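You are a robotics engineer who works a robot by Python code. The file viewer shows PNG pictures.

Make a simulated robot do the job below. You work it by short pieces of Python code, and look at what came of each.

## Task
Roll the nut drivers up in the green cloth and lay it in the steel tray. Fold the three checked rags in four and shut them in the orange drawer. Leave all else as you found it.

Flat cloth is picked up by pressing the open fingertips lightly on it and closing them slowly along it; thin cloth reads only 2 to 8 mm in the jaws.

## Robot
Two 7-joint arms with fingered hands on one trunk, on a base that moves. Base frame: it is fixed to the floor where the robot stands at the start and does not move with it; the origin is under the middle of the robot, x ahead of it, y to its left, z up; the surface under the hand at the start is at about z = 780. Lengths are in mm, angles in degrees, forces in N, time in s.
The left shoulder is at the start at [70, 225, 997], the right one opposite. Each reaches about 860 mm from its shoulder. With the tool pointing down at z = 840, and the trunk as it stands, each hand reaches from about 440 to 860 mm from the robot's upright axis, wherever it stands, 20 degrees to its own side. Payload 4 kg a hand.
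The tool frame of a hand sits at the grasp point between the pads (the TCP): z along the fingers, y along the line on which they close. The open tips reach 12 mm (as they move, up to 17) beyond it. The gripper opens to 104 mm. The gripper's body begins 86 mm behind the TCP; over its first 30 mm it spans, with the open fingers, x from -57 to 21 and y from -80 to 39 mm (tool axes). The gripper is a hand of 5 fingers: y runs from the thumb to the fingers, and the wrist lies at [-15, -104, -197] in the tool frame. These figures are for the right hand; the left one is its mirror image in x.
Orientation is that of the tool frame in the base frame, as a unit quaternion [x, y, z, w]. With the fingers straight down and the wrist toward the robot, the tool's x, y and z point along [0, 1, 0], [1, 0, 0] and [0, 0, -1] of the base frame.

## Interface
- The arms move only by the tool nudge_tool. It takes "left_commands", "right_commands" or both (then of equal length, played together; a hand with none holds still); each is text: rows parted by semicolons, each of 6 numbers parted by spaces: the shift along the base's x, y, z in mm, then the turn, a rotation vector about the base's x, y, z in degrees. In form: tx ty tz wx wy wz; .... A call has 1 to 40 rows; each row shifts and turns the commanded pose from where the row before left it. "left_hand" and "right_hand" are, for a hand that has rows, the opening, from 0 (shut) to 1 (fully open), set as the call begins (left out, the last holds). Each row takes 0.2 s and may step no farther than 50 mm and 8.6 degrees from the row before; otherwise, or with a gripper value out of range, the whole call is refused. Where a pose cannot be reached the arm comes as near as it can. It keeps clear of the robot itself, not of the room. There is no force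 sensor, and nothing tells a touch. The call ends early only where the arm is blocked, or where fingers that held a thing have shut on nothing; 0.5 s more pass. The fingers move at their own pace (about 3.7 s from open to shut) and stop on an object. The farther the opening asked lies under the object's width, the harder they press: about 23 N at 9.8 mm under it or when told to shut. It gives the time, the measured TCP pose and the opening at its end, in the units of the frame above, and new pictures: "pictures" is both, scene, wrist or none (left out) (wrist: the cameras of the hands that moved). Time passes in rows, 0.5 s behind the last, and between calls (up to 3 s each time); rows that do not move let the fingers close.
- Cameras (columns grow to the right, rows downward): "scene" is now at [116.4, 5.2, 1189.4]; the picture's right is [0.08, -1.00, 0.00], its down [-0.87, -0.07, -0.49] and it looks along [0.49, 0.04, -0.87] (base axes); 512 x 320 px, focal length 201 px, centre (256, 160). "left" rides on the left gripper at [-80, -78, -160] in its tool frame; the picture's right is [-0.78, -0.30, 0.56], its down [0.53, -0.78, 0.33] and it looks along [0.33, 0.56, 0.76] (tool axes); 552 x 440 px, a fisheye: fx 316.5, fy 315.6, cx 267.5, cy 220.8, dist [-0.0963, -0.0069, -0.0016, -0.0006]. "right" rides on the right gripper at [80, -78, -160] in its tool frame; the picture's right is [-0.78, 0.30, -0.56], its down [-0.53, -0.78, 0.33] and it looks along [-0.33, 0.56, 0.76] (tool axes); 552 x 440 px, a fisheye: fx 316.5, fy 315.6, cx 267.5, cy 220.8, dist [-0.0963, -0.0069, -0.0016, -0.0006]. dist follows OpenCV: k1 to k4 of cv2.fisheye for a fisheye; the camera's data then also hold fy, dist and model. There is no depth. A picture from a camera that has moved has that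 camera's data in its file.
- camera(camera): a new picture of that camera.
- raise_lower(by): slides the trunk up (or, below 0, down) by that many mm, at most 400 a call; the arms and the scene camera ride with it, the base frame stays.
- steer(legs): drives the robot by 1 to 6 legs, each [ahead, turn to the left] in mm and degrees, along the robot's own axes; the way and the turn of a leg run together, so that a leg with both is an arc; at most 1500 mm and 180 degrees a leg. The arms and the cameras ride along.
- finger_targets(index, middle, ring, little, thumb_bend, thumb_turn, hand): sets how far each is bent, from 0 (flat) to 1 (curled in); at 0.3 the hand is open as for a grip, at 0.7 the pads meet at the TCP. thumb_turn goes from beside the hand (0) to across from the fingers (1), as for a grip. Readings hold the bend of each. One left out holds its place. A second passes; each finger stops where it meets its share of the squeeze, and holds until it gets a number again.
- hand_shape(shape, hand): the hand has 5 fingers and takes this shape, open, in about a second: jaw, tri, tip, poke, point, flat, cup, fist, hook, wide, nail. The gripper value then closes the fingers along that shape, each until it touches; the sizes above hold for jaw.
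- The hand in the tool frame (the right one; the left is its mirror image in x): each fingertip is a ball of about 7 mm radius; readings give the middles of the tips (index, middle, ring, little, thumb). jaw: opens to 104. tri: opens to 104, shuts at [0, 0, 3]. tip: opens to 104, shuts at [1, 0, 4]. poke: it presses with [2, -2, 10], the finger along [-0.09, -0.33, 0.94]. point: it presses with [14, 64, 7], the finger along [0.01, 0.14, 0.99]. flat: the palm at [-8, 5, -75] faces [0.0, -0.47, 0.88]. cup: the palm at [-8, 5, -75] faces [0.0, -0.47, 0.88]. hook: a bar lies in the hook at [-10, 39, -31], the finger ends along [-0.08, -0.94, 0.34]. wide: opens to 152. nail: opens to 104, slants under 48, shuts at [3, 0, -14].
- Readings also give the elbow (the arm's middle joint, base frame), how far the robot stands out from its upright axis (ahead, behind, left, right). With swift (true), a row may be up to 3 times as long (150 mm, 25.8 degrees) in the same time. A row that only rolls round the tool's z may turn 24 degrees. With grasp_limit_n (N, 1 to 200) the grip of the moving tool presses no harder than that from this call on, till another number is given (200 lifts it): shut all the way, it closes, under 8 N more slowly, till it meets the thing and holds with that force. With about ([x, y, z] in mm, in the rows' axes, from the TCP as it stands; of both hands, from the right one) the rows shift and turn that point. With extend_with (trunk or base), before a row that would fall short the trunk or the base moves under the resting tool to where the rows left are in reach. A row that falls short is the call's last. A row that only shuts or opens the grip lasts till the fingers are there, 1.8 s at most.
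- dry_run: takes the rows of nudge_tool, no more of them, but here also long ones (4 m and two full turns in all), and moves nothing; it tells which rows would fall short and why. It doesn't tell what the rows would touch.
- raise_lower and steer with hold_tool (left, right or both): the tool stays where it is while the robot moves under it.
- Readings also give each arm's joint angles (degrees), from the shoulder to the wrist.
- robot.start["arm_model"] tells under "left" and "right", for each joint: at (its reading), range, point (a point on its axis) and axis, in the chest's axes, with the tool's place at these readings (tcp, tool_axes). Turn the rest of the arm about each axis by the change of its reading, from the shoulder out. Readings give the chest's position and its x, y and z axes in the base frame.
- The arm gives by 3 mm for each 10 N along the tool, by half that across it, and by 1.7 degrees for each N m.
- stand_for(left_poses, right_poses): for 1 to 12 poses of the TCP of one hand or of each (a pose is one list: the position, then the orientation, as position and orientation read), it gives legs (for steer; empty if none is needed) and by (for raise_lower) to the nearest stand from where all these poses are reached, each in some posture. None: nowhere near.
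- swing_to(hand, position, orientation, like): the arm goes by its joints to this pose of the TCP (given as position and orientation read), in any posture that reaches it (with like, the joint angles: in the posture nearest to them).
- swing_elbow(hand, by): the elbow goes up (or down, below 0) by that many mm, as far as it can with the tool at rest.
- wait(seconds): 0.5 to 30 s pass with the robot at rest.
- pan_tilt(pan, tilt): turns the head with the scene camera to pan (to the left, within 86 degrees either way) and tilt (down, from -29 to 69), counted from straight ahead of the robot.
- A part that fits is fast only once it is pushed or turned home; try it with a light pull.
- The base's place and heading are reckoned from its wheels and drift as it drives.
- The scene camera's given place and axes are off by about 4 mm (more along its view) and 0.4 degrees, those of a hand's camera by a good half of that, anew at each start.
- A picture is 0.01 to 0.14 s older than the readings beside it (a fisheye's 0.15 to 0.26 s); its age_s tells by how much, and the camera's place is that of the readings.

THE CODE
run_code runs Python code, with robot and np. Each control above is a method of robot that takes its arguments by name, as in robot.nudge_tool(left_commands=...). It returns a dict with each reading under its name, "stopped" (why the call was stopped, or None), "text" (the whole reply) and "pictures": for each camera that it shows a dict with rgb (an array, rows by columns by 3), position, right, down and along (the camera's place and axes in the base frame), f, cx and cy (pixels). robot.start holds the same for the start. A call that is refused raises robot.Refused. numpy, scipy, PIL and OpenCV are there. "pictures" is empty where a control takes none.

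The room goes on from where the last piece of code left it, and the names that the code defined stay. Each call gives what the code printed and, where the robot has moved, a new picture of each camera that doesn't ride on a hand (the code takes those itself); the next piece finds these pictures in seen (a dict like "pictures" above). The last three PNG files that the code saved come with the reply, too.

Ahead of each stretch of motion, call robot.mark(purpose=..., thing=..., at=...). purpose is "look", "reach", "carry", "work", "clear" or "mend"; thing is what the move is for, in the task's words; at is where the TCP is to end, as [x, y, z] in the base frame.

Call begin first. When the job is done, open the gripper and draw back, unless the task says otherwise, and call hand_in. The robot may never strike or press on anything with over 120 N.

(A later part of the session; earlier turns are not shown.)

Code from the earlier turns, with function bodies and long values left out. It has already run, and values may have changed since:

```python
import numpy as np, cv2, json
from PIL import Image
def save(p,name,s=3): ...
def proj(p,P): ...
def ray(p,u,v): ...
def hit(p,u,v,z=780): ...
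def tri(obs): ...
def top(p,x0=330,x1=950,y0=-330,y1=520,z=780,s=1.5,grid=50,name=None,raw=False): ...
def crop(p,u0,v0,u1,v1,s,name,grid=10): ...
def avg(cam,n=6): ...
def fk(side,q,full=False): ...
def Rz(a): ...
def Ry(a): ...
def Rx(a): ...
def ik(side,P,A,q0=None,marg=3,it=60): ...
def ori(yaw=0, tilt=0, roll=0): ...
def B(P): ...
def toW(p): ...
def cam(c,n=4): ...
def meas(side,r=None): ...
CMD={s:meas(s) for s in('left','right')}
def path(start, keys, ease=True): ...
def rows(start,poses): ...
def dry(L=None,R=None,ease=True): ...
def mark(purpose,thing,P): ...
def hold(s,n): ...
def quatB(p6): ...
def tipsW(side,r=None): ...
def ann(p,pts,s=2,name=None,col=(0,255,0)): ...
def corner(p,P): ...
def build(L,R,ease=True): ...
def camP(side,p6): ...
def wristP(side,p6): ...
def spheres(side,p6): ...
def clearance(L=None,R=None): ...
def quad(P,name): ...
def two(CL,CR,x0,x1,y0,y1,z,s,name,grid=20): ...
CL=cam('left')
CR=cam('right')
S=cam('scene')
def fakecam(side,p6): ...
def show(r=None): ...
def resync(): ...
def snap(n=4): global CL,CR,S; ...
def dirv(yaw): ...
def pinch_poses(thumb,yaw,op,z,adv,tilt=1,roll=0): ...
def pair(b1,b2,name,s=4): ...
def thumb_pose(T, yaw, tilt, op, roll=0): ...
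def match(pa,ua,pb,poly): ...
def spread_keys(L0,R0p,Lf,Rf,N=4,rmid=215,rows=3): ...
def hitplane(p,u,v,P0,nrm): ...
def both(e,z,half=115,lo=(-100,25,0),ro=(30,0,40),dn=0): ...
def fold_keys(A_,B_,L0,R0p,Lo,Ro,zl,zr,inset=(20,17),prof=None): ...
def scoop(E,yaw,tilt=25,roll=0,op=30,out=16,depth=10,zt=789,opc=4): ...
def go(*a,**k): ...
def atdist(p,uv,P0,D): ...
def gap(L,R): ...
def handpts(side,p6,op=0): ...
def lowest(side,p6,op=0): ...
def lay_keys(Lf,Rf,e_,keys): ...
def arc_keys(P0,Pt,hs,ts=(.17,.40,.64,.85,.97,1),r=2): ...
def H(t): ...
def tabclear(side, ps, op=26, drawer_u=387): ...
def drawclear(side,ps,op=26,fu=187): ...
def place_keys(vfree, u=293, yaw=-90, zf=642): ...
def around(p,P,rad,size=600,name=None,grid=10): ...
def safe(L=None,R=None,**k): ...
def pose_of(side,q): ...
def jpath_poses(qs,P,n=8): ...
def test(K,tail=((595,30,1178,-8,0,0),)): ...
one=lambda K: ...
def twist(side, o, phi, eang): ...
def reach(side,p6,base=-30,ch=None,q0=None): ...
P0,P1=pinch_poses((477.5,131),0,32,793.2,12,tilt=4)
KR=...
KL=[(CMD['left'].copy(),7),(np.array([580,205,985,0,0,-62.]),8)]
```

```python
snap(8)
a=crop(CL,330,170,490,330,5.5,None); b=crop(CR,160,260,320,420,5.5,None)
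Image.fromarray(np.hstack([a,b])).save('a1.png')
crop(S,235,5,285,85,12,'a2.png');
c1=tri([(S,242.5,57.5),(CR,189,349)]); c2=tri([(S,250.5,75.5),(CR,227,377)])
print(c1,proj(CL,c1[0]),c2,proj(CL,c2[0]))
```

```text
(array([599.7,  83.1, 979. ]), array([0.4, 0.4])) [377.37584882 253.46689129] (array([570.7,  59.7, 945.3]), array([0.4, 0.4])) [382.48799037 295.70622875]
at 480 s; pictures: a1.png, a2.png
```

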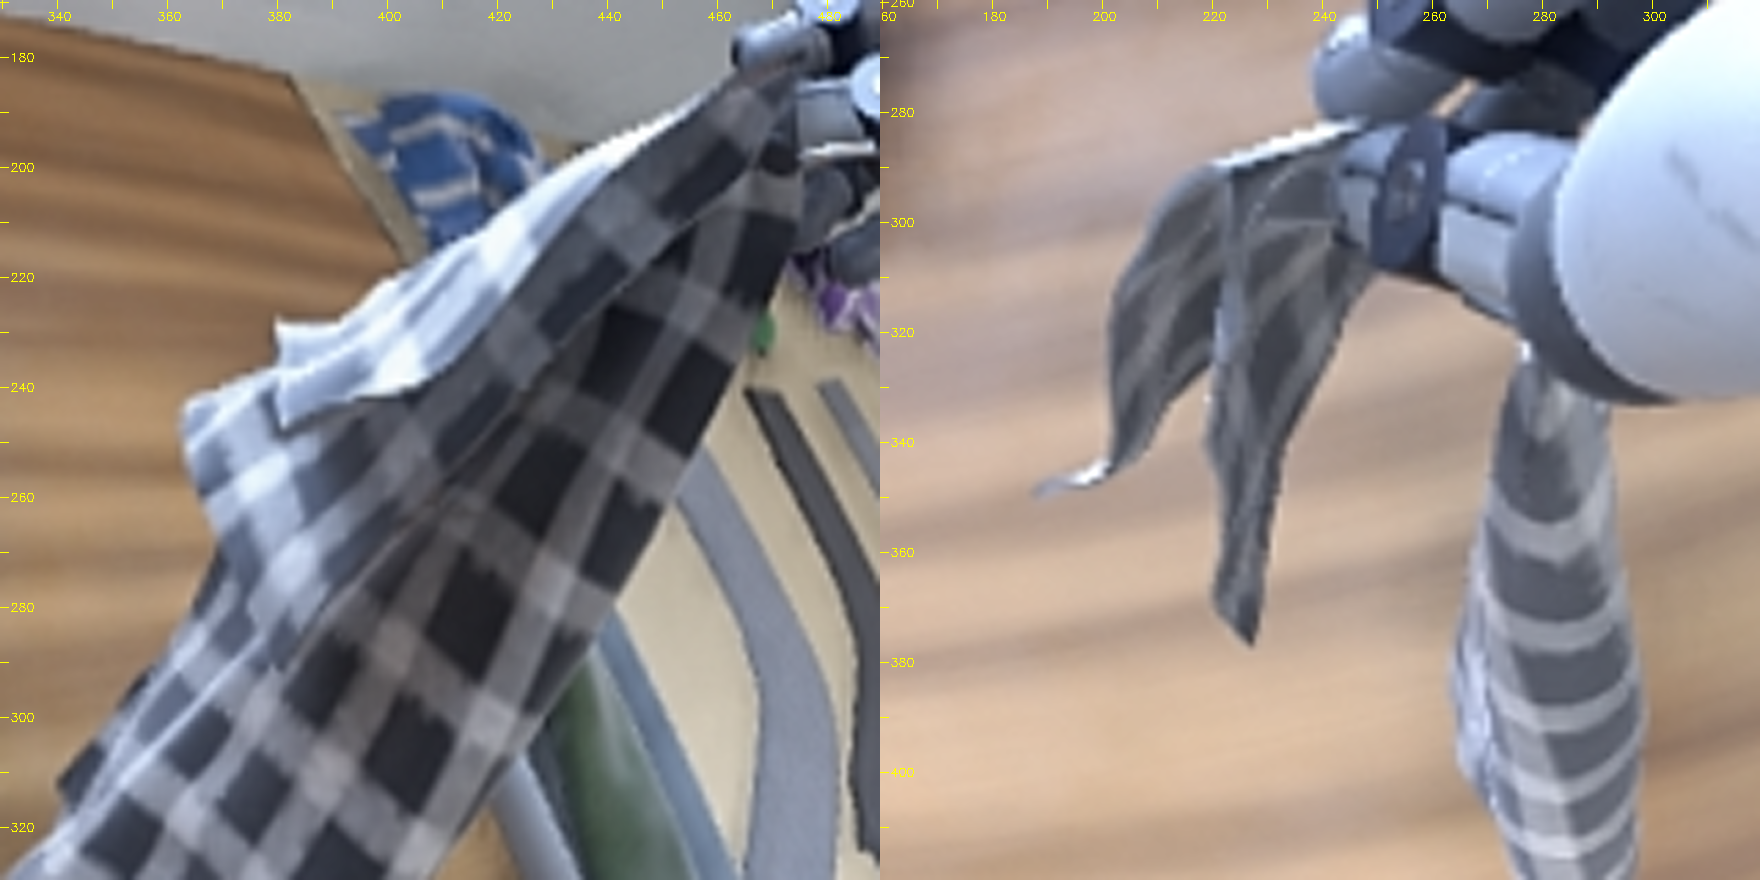

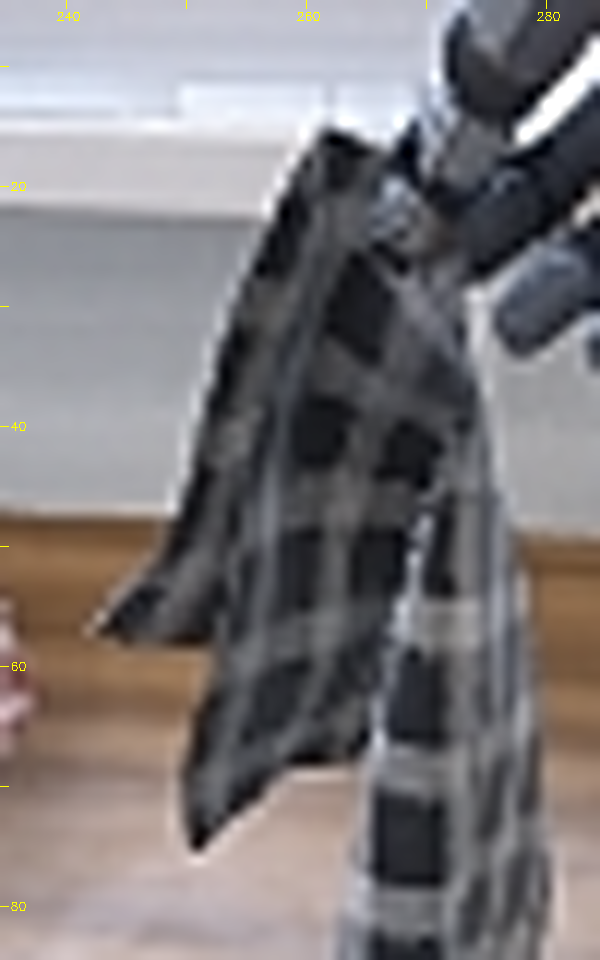

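```python
e1=[(188,349),(201,345),(201,325),(204,308),(212,295),(221,290)]
e2=[(227,377),(221,370),(221,350),(219,335),(223,315),(222,295)]
print('top layer edge')
for a in [(380.5,247.5),(395,242),(405,240),(415,233),(425,220),(437,205),(455,188)]: m_=match(CL,a,CR,e1); print(a,m_[0],m_[1],proj(S,m_[0]).round(1))
print('top lower edge',tri([(CL,380,228),(S,252,58)]), match(CL,(381,228),CR,[(201,345),(210,335),(219,326)]))
print('inner edge')
for a in [(381,292),(390,277),(400,265),(420,245),(440,222),(455,208)]: m_=match(CL,a,CR,e2); print(a,m_[0],m_[1],proj(S,m_[0]).round(1))
print('inner lower edge')
for a in [(372,272),(364,255),(364,243)]:
    m_=match(CL,a,S,[(251,75),(258,68.5),(265,68)]); print(a,m_[0],m_[1],proj(CR,m_[0]).round())
print('bight end',tri([(S,262,118),(CL,371,374),(CR,288,428)]))
```

```text
top layer edge
(380.5, 247.5) [608.3  69.3 976.2] 0.1 [247.9  56.8]
(395, 242) [602.7  66.8 992.1] 0.0 [248.5  52.6]
(405, 240) [ 597.6   65.6 1002. ] 0.0 [248.6  50.2]
(415, 233) [ 596.5   63.  1013.6] 0.1 [249.4  46.2]
(425, 220) [ 600.6   58.4 1027.5] 0.0 [251.2  40. ]
(437, 205) [ 604.9   51.8 1043.8] 0.1 [253.9  32.4]
(455, 188) [ 607.3   40.1 1065.7] 0.5 [258.8  22.5]
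top lower edge (array([625.7,  57.6, 971.5]), array([8.5, 8.5])) (array([623.7,  52.1, 975.7]), np.float64(7.6), array([219., 326.]))
inner edge
(381, 292) [574.3  61.5 947. ] 0.0 [249.9  74.1]
(390, 277) [581.3  59.7 963.7] 0.1 [250.6  67.2]
(400, 265) [585.4  55.9 978.1] 0.1 [252.   61.6]
(420, 245) [ 589.    50.2 1005.5] 0.0 [254.1  51.2]
(440, 222) [ 593.8   43.5 1033.8] 0.1 [256.9  39.3]
(455, 208) [ 594.8   37.9 1053.3] 0.0 [259.2  30.9]
inner lower edge
(372, 272) [603.3  47.6 937.1] 0.2 [231. 347.]
(364, 255) [634.   29.4 924.1] 0.1 [241. 320.]
(364, 243) [648.1  20.3 920.9] 5.0 [246. 307.]
bight end (array([497.9,  20.7, 851.8]), array([1.4, 3.3, 3.8]))
at 480 s; pictures: none, as the robot has not moved
```

```python
W0=np.array([556,130,995,30,0,-66.]); W1=np.array([564,78,998,50,0,-71.]); G=np.array([607,52.5,992,52,0,-72.])
for k in (W0,W1,G): print(reach('left',k)[:2],gap(k,CMD['right']))
mark('reach','black checked rag',G)
safe([(W0,5),(W1,4),(G,5)],lh=46)
snap(5)
Image.fromarray(np.hstack([around(CL,G[:3],65,620),around(CR,G[:3],65,620),around(S,G[:3],80,620)])).save('a1.png')
```

```text
(np.float64(0.0), [57.0, 59.0, -65.0, 123.0, 17.0, -46.0, 137.0]) 143.0
(np.float64(0.0), [46.0, 34.0, -58.0, 124.0, -8.0, -80.0, 143.0]) 94.0
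(np.float64(0.3), [64.0, 32.0, -77.0, 113.0, -5.0, -79.0, 159.0]) 63.0
t 483.0 stopped None chest z 1131.5
  left [607.1, 51.6, 992.6, 52.2, 0.2, -71.9] err [0.1, -0.9, 0.6, 0.2, 0.2, 0.1] w 45.1 q [46, 25, -56, 113, -12, -77, 140] elb [268, 348, 926]
  right [604.0, 4.5, 1077.4, -35.0, -0.0, 38.1] err [0.0, -0.5, -0.6, -0.0, -0.0, 0.1] w 0.0 q [82, 19, -64, 99, 38, -93, 113] elb [358, -316, 1098]
at 484 s; pictures: scene, a1.png
```

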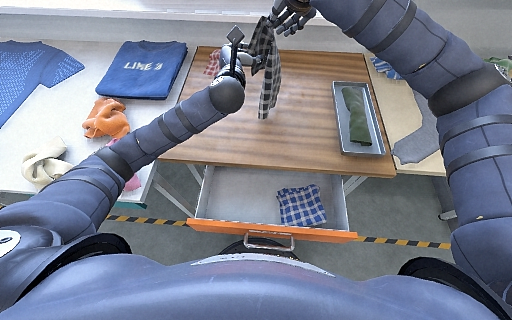

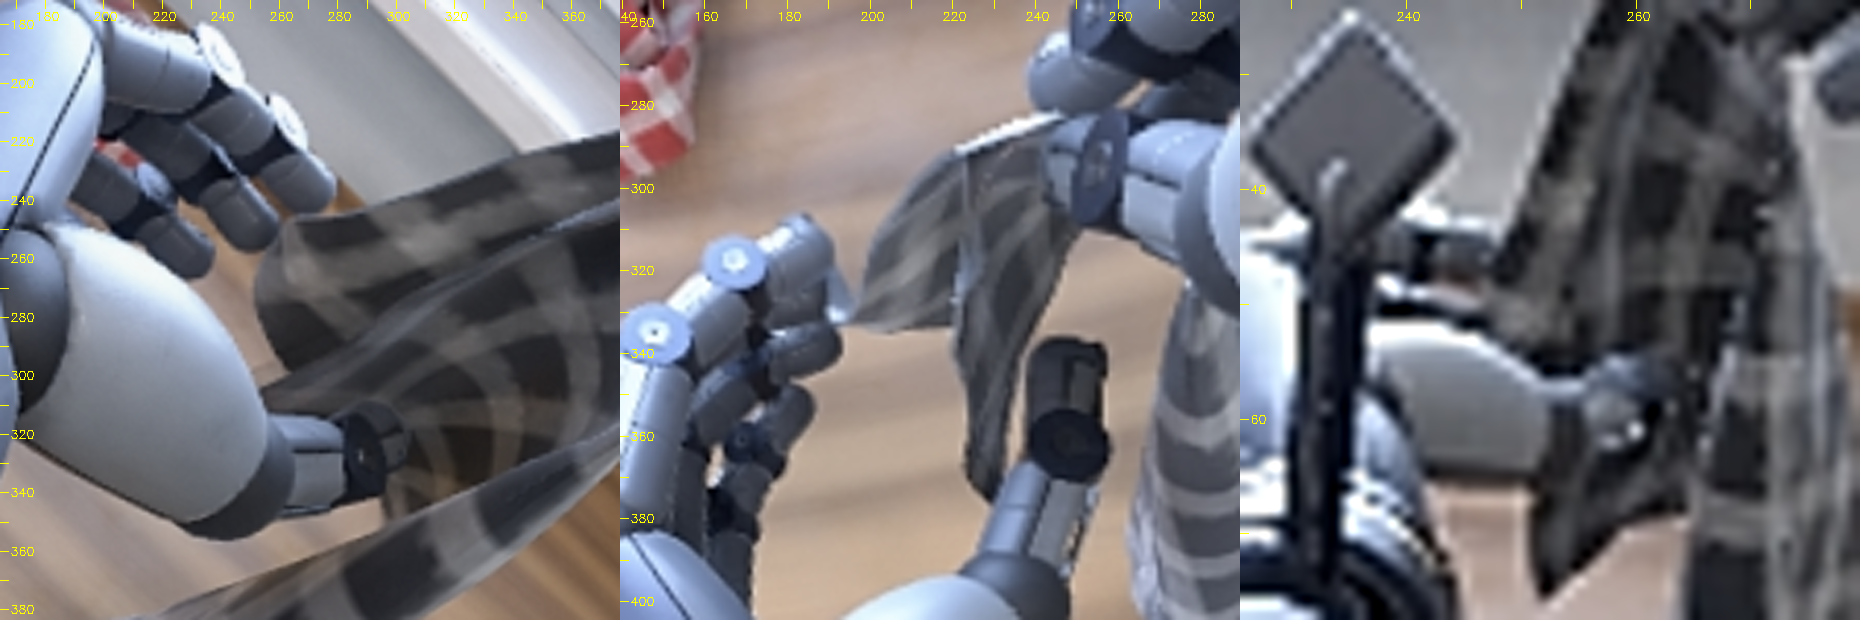

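```python
snap(8)
a=crop(CL,200,190,340,330,6,None); b=crop(CR,150,270,270,390,7,None)
Image.fromarray(np.hstack([a,b])).save('a1.png')
m=meas('left'); A=ori(*m[3:])
def T(X): return (A.T@(np.array(X)-m[:3])).round(1)
print([T(t) for t in tipsW('left')])
e1=[(196,332),(199,325),(201,316),(207,303),(214,294),(221,290)]
for a in [(262,247),(275,245),(290,241),(310,235),(340,225),(370,217)]: m_=match(CL,a,CR,e1); print(a,m_[0],m_[1],T(m_[0]))
```

```text
[array([-6.2, 29.2,  3.9]), array([10.7, 30.8,  4. ]), array([27.2, 29.4, -0.1]), array([ 42.4,  32.9, -12.1]), array([  0.1, -31. ,   2.9])]
(262, 247) [ 606.    69.  1004.5] 1.7 [ -7.7  13.1 -14.7]
(275, 245) [ 601.9   65.7 1015.7] 0.4 [-18.    8.  -19.3]
(290, 241) [ 599.8   62.1 1026.2] 0.0 [-28.1   4.  -22.1]
(310, 235) [ 601.    57.  1036.8] 0.0 [-39.5   0.7 -21.5]
(340, 225) [ 602.4   50.2 1052.5] 0.0 [-56.1  -3.8 -21.3]
(370, 217) [ 602.4   43.  1067.2] 0.0 [-71.4  -9.4 -21.7]
at 484 s; pictures: a1.png
```

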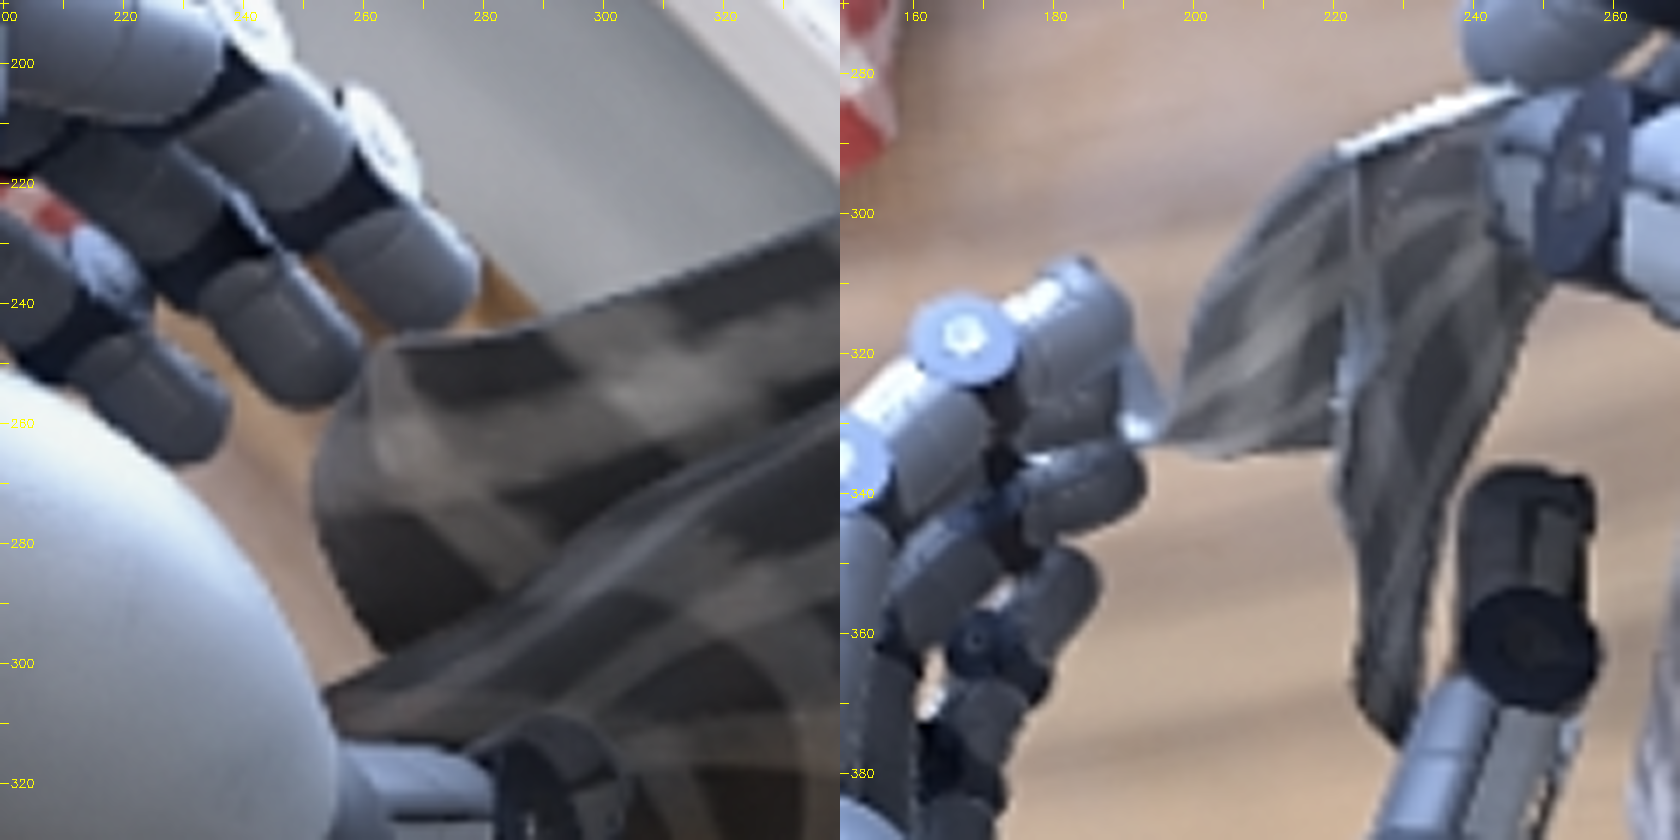

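```python
G2=CMD['left'].copy(); G2[:3]+=A@np.array([-5,5,-2]); print(G2)
mark('reach','black checked rag',G2)
safe([(G2,4)],lh=62)
snap(6)
a=crop(CL,200,190,340,330,6,None); b=crop(CR,150,270,270,390,7,None)
Image.fromarray(np.hstack([a,b])).save('a1.png')
```

```text
[609.77953509  56.65077943 997.38936126  52.           0.
 -72.        ]
t 484.7 stopped None chest z 1131.5
  left [610.0, 56.4, 997.5, 52.3, 0.1, -71.8] err [0.2, -0.2, 0.1, 0.3, 0.1, 0.2] w 59.2 q [46, 25, -55, 113, -11, -77, 139] elb [269, 351, 929]
  right [604.0, 4.6, 1077.5, -35.0, -0.0, 38.1] err [-0.0, -0.4, -0.5, -0.0, -0.0, 0.1] w 0.0 q [82, 19, -64, 99, 38, -93, 113] elb [358, -316, 1098]
at 485 s; pictures: scene, a1.png
```

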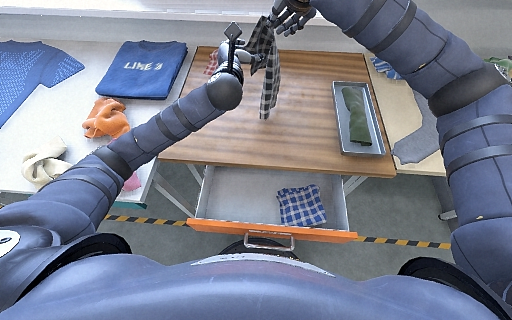

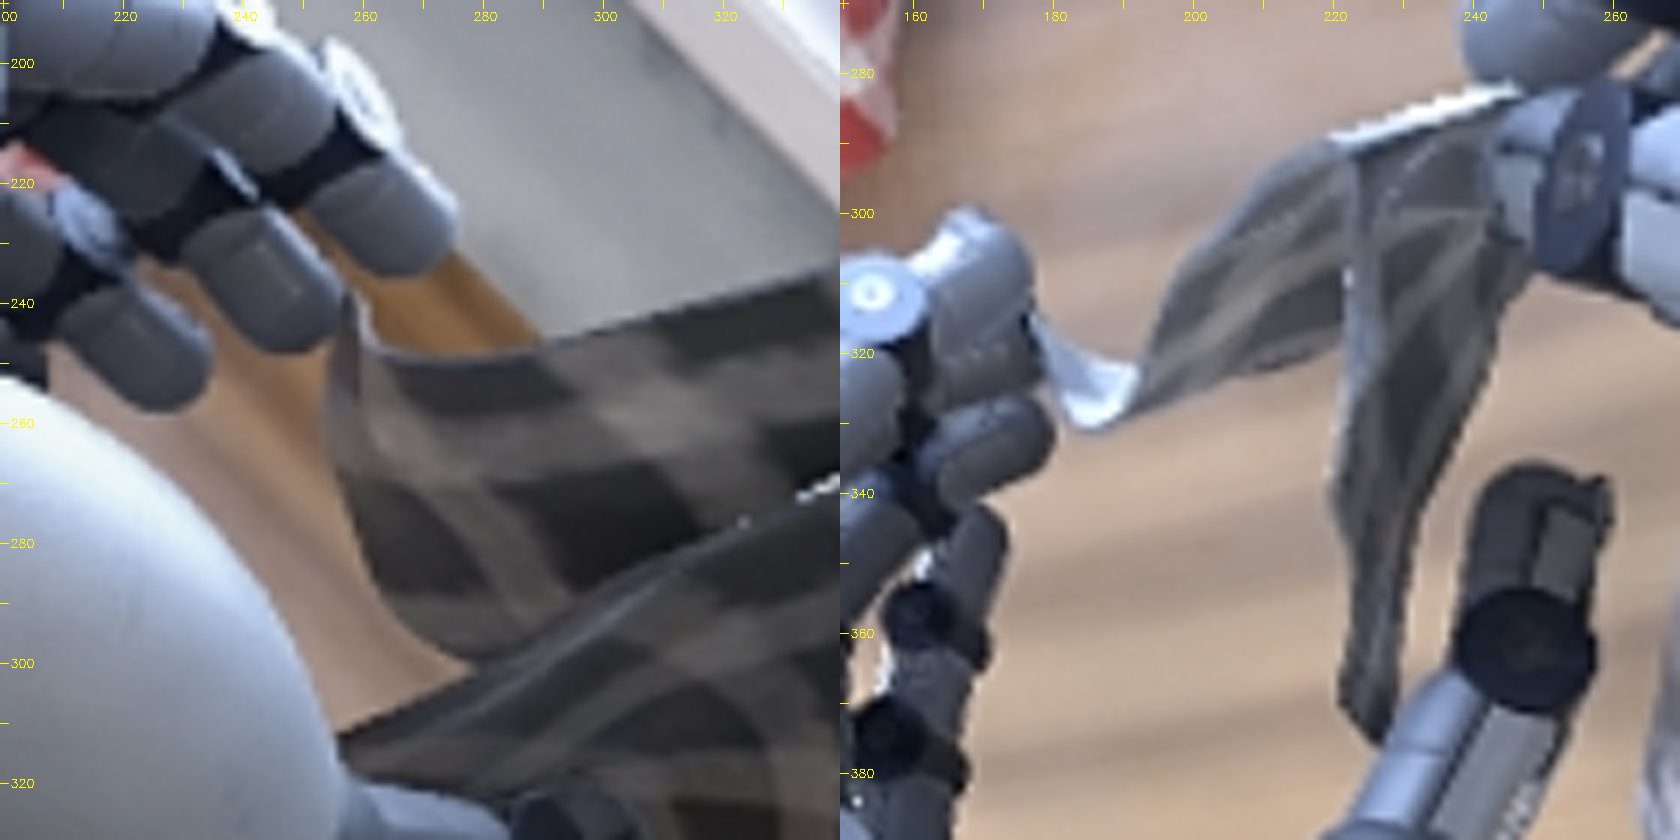

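```python
G3=CMD['left'].copy(); G3[:3]+=A@np.array([-3,3,-7]); print(G3)
mark('reach','black checked rag',G3)
safe([(G3,4)],lh=80)
snap(6)
a=crop(CL,200,190,340,330,6,None); b=crop(CR,150,270,270,390,7,None)
Image.fromarray(np.hstack([a,b])).save('a1.png')
```

```text
[ 607.08847684   62.51791695 1002.42274013   52.            0.
  -72.        ]
t 486.0 stopped None chest z 1131.5
  left [607.0, 62.0, 1002.9, 52.3, 0.2, -71.9] err [-0.1, -0.5, 0.5, 0.3, 0.2, 0.1] w 78.4 q [46, 26, -54, 114, -10, -78, 139] elb [268, 356, 930]
  right [604.0, 4.7, 1077.5, -35.0, -0.0, 38.1] err [-0.0, -0.3, -0.5, -0.0, -0.0, 0.1] w 0.0 q [82, 19, -64, 99, 38, -93, 113] elb [358, -316, 1098]
at 487 s; pictures: scene, a1.png
```

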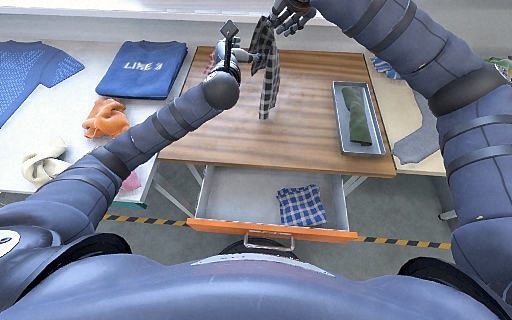

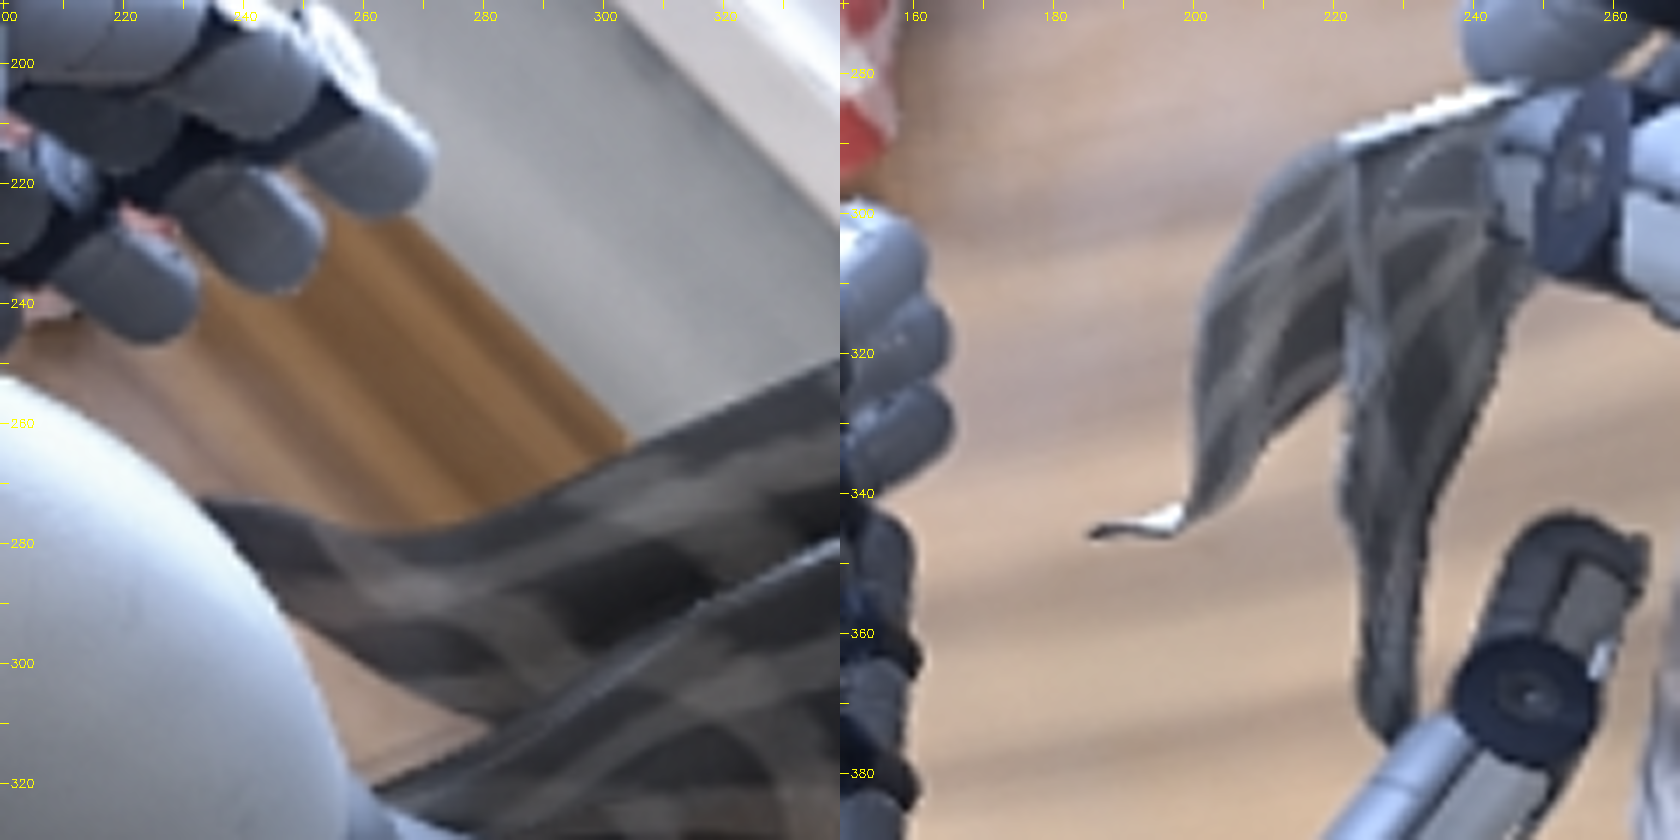

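```python
G4=np.array([611,51,993,52,0,-72.])
mark('reach','black checked rag',G4)
safe([(G4,3),(G4,12)],lh=0,grasp_limit_n=14)
snap(6)
a=crop(CL,200,190,340,330,6,None); b=crop(CR,150,270,270,390,7,None)
Image.fromarray(np.hstack([a,b])).save('a1.png')
```

```text
t 490.5 stopped None chest z 1131.5
  left [611.0, 51.0, 993.1, 52.2, 0.2, -71.9] err [-0.0, 0.0, 0.1, 0.2, 0.2, 0.1] w 0.0 q [46, 24, -55, 112, -12, -77, 139] elb [269, 345, 925]
  right [604.0, 4.7, 1077.4, -35.0, -0.0, 38.1] err [-0.0, -0.3, -0.6, -0.0, -0.0, 0.1] w 0.0 q [82, 19, -64, 99, 38, -93, 113] elb [358, -316, 1098]
at 493 s; pictures: scene, a1.png
```

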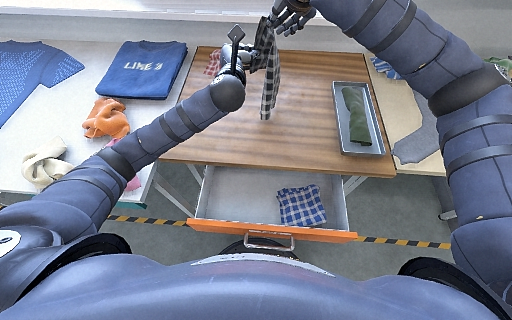

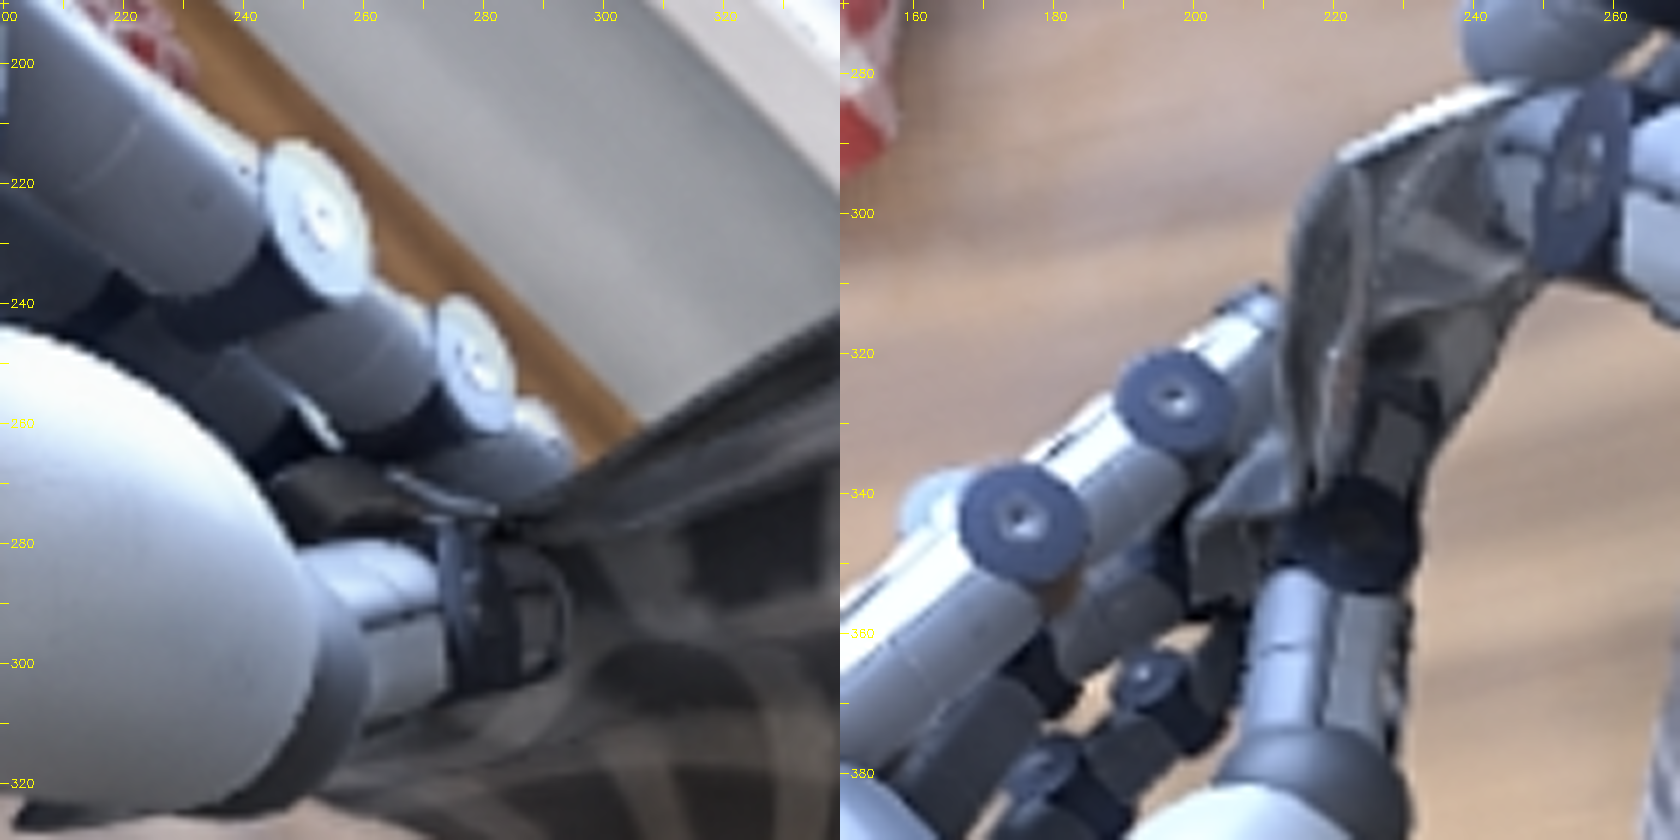

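```python
L0=CMD['left'].copy(); R0p=CMD['right'].copy()
Lf=np.array([628,62,1078,-6,0,-14.]); Rf=np.array([628,-33,1064,0,0,60.])
KL,KR=spread_keys(L0,R0p,Lf,Rf,N=4,rmid=92,rows=3)
for a,b in zip(KL,KR): print(a[0].round(),b[0].round(),gap(a[0],b[0]))
print(clearance(KL,KR))
mark('work','black checked rag',Lf)
safe(KL,KR)
```

```text
[ 616.   57. 1011.   38.    0.  -58.] [ 610.   -8. 1078.  -26.    0.   44.] 72.0
[ 620.   62. 1033.   23.    0.  -43.] [ 616.  -20. 1074.  -18.    0.   49.] 84.0
[ 624.   64. 1056.    8.    0.  -28.] [ 622.  -28. 1068.   -9.    0.   54.] 93.0
[ 628.   62. 1078.   -6.    0.  -14.] [ 628.  -33. 1064.    0.    0.   60.] 87.0
[64, 70, 72, 75, 79, 84, 89, 94, 93, 91, 88, 87]
t 495.7 stopped None chest z 1132.8
  left [628.2, 61.0, 1078.1, -6.2, 0.3, -13.9] err [0.2, -1.0, 0.1, -0.2, 0.3, 0.1] w 0.0 q [86, 24, -59, 80, 62, -83, 48] elb [349, 343, 1123]
  right [627.8, -32.1, 1064.1, -0.0, -0.3, 60.4] err [-0.2, 0.9, 0.1, -0.0, -0.3, 0.4] w 0.0 q [67, 35, -52, 90, 75, -47, 66] elb [305, -401, 1035]
at 496 s; pictures: scene
```

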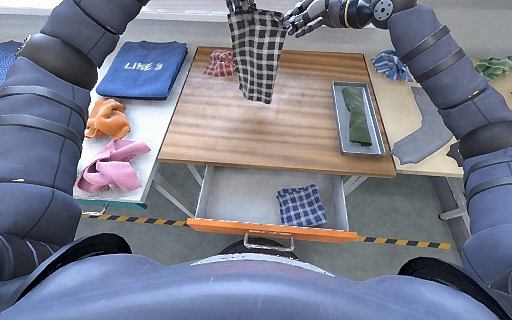

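```python
snap(6)
Image.fromarray(np.hstack([ann(CL,[],1.5),ann(CR,[],1.5)])).save('a1.png')
crop(S,200,0,330,130,7,'a2.png');
```

```text
at 497 s; pictures: a1.png, a2.png
```

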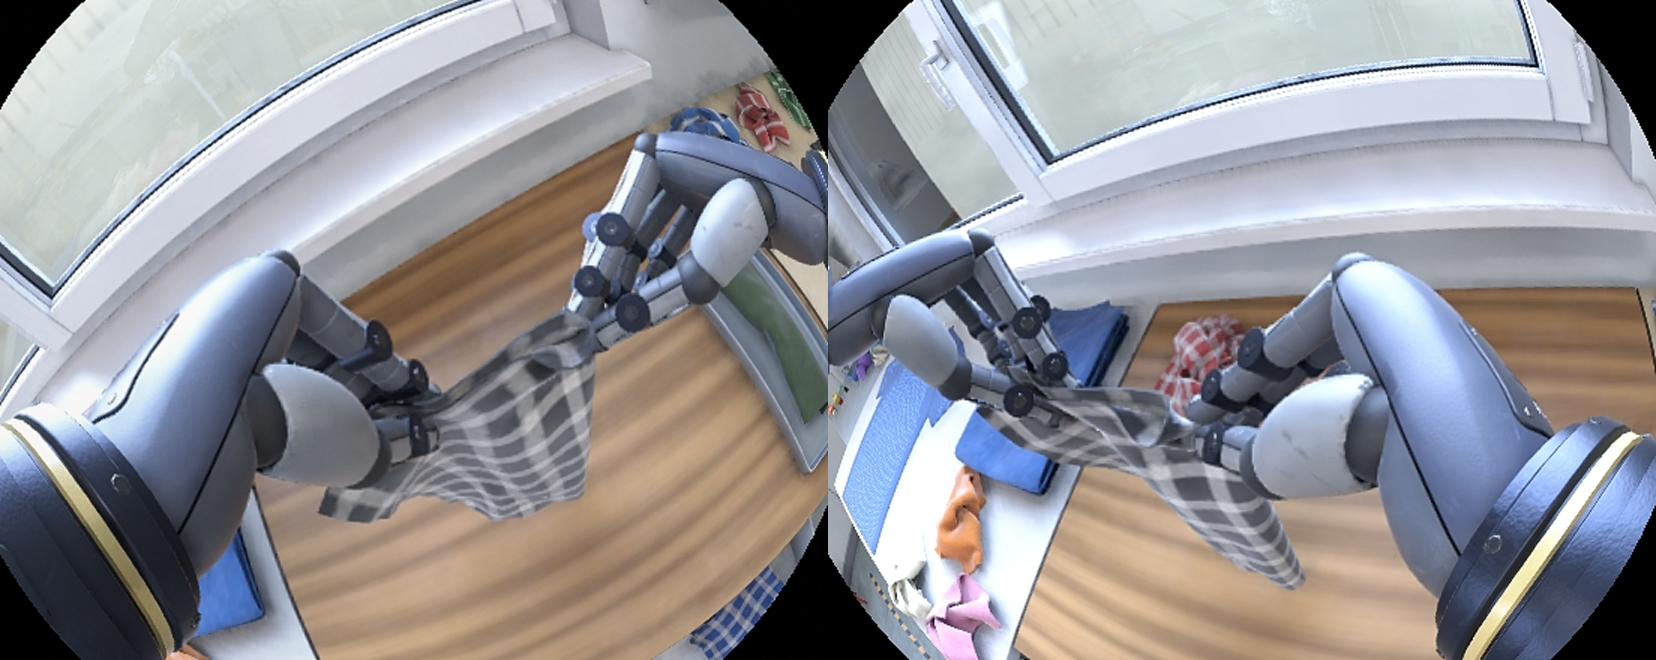

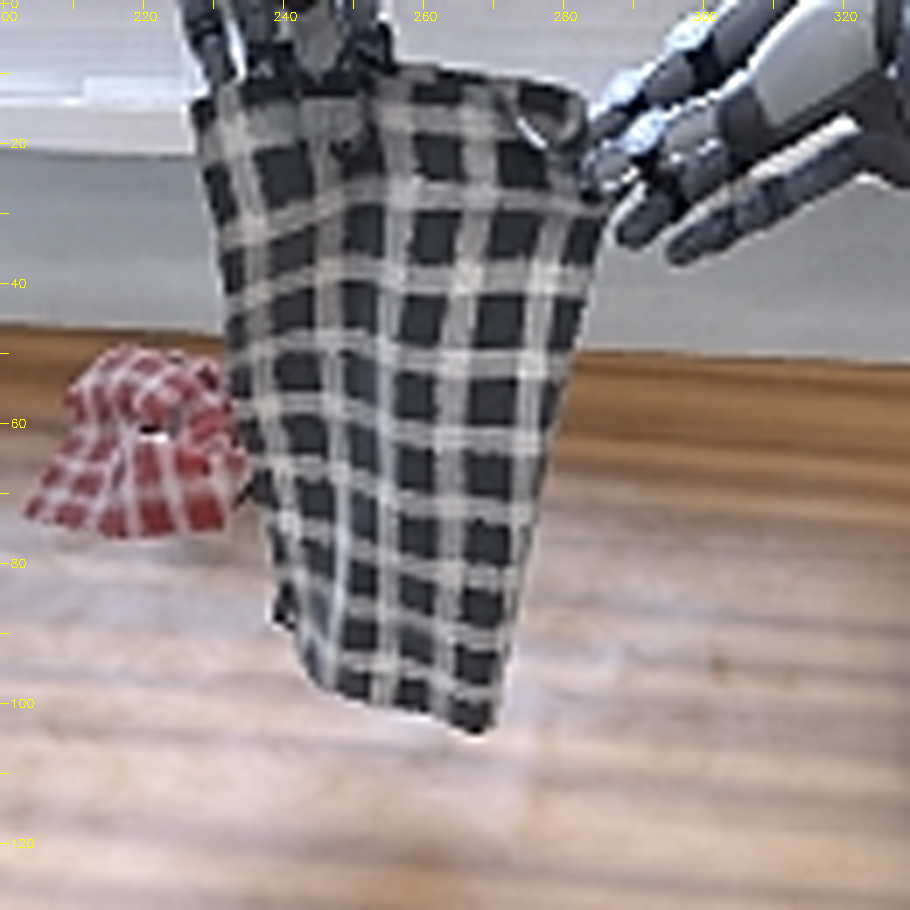

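```python
print('bight end',tri([(S,268.5,104),(CL,388,331),(CR,314,391)]))
poly=[(270,330),(290,332),(310,340),(330,346),(352,343),(366,334),(388,331)]
for a in [(239,87.5),(243,93),(247,98),(255,100),(262,102)]: m_=match(S,a,CL,poly); print(a,m_[0],m_[1],m_[2].round())
a=crop(CL,200,200,410,360,5,None); b=crop(CR,80,240,330,400,5,None)
Image.fromarray(np.hstack([a,b])).save('a1.png')
```

```text
bight end (array([ 5.891e+02, -7.000e-01,  8.206e+02]), array([3.5, 0.5, 3.1]))
(239, 87.5) [649.5 109.8 832.6] 0.1 [297. 335.]
(243, 93) [631.2  94.2 825.7] 0.1 [313. 341.]
(247, 98) [614.7  78.7 819.4] 0.1 [329. 346.]
(255, 100) [600.8  49.4 825.8] 0.1 [352. 343.]
(262, 102) [601.9  25.1 817.4] 0.2 [368. 334.]
at 497 s; pictures: none, as the robot has not moved
```

```python
Lk=[((662,62,1066,-6,6,-14),3),((652,62,1046,-6,10,-14),2),((606,62,1029,-6,10,-14),2),((556,62,992,-8,8,-14),3),((498,62,936,-10,4,-14),3),((446,62,900,-12,0,-14),4)]
KL=[(np.array(p,float),n) for p,n in Lk]
KR=[(np.array([p[0],-33.5,p[2]-dz,0,p[4],60.]),n) for (p,n),dz in zip(Lk,(7,4,4,6,9,12))]
print(clearance(KL,KR))
mark('work','black checked rag',KL[-1][0])
safe(KL,KR)
snap(5)
two(CL,CR,400,720,-140,200,783,2.3,'a1.png')
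crop(S,200,60,340,180,7,'a2.png');
```

```text
[87, 86, 86, 86, 85, 85, 85, 85, 85, 85, 85, 85, 85, 85, 85, 84, 84]
t 500.7 stopped None chest z 1131.6
  left [445.4, 60.6, 900.3, -12.1, 0.1, -14.1] err [-0.6, -1.4, 0.3, -0.1, 0.1, -0.1] w 0.0 q [62, 42, -67, 126, 46, -77, 70] elb [270, 435, 1018]
  right [445.0, -32.9, 888.8, -0.0, 0.1, 60.8] err [-1.0, 0.6, 0.8, -0.0, 0.1, 0.8] w 0.0 q [27, 48, -48, 124, 39, -33, 86] elb [160, -462, 933]
at 501 s; pictures: scene, a1.png, a2.png
```

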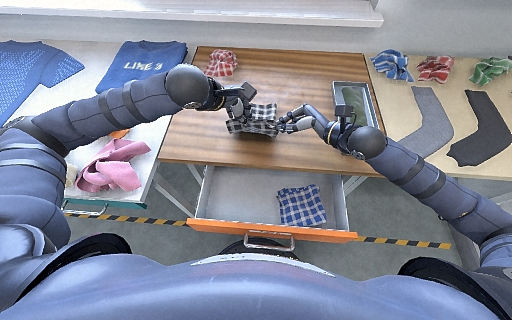

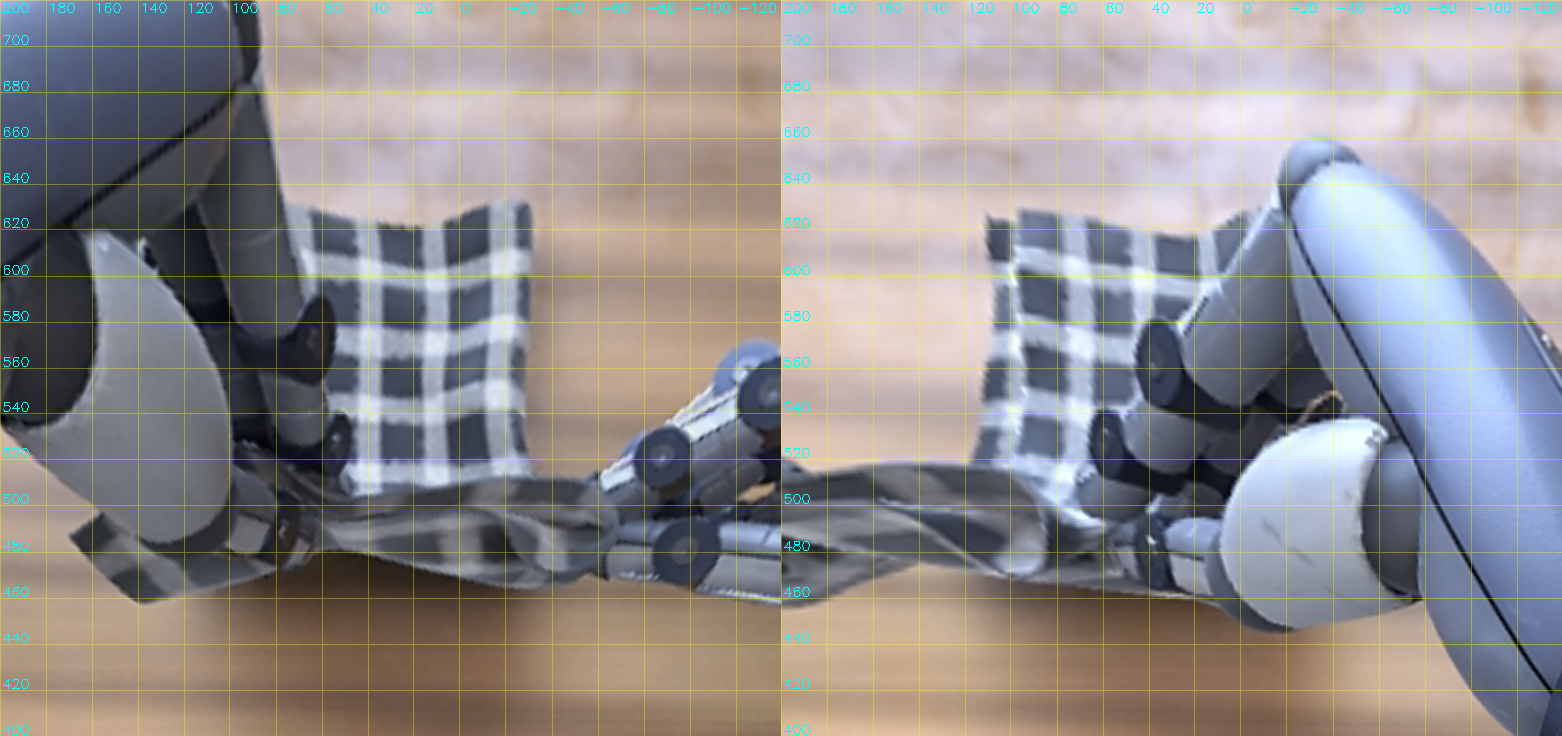

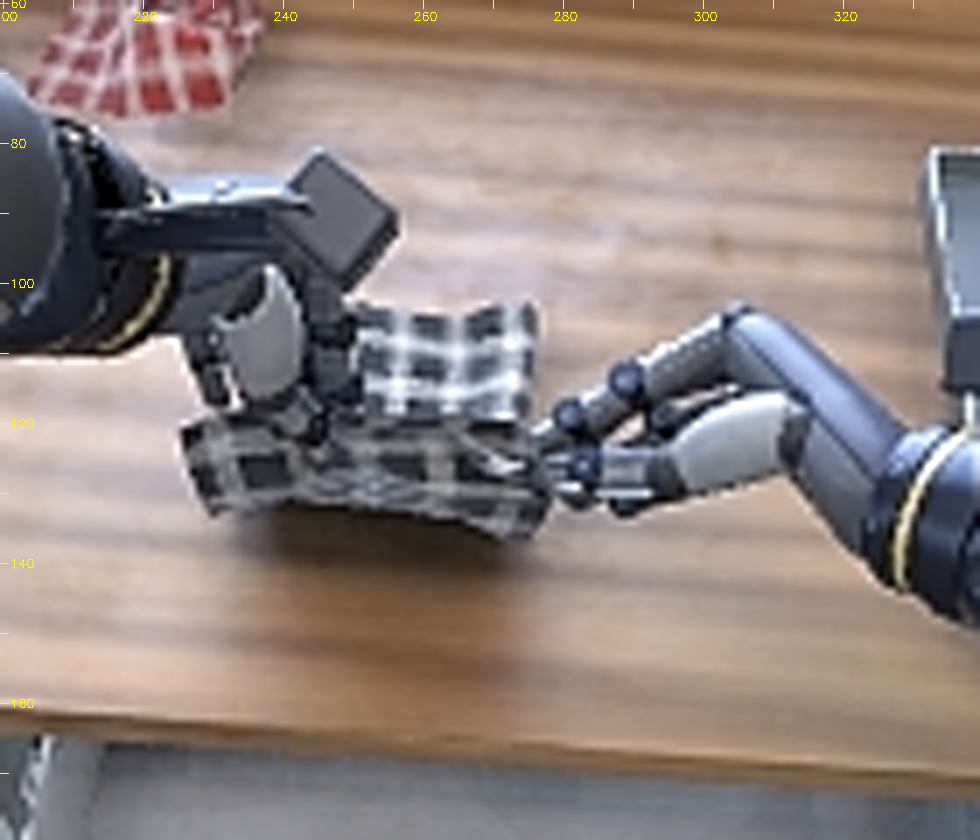

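```python
L0=CMD['left'].copy(); R0p=CMD['right'].copy()
Lt=(597,68,807,-6,-25,-14); Rt=(583,-26,819,0,-30,42)
KL=arc_keys(L0,Lt,(112,106,90,64,40,27)); KR=arc_keys(R0p,Rt,(102,98,86,66,48,39))
for a,b in zip(KL,KR): print(np.linalg.norm(a[0][:3]-b[0][:3]).round(1),gap(a[0],b[0]),end=' | ')
print(lowest('left',np.array(Lt,float),0),lowest('right',np.array(Rt,float),0))
mark('work','black checked rag',Lt)
safe(KL,KR)
snap(5)
two(CL,CR,440,700,-100,170,792,2.8,'a1.png')
crop(S,215,80,315,150,10,'a2.png');
```

```text
95.8 83.0 | 95.4 82.0 | 95.0 71.0 | 95.0 57.0 | 95.4 49.0 | 95.8 47.0 | 790.7 790.4
t 503.5 stopped None chest z 1131.8
  left [595.7, 65.9, 807.2, -6.1, -24.8, -14.0] err [-1.3, -2.1, 0.2, -0.1, 0.2, -0.0] w 0.0 q [68, 19, -68, 64, 67, -75, 41] elb [337, 316, 1017]
  right [582.2, -25.9, 818.3, -0.1, -29.8, 42.6] err [-0.8, 0.1, -0.7, -0.1, 0.2, 0.6] w 0.0 q [57, 25, -60, 73, 76, -63, 59] elb [305, -350, 975]
at 504 s; pictures: scene, a1.png, a2.png
```

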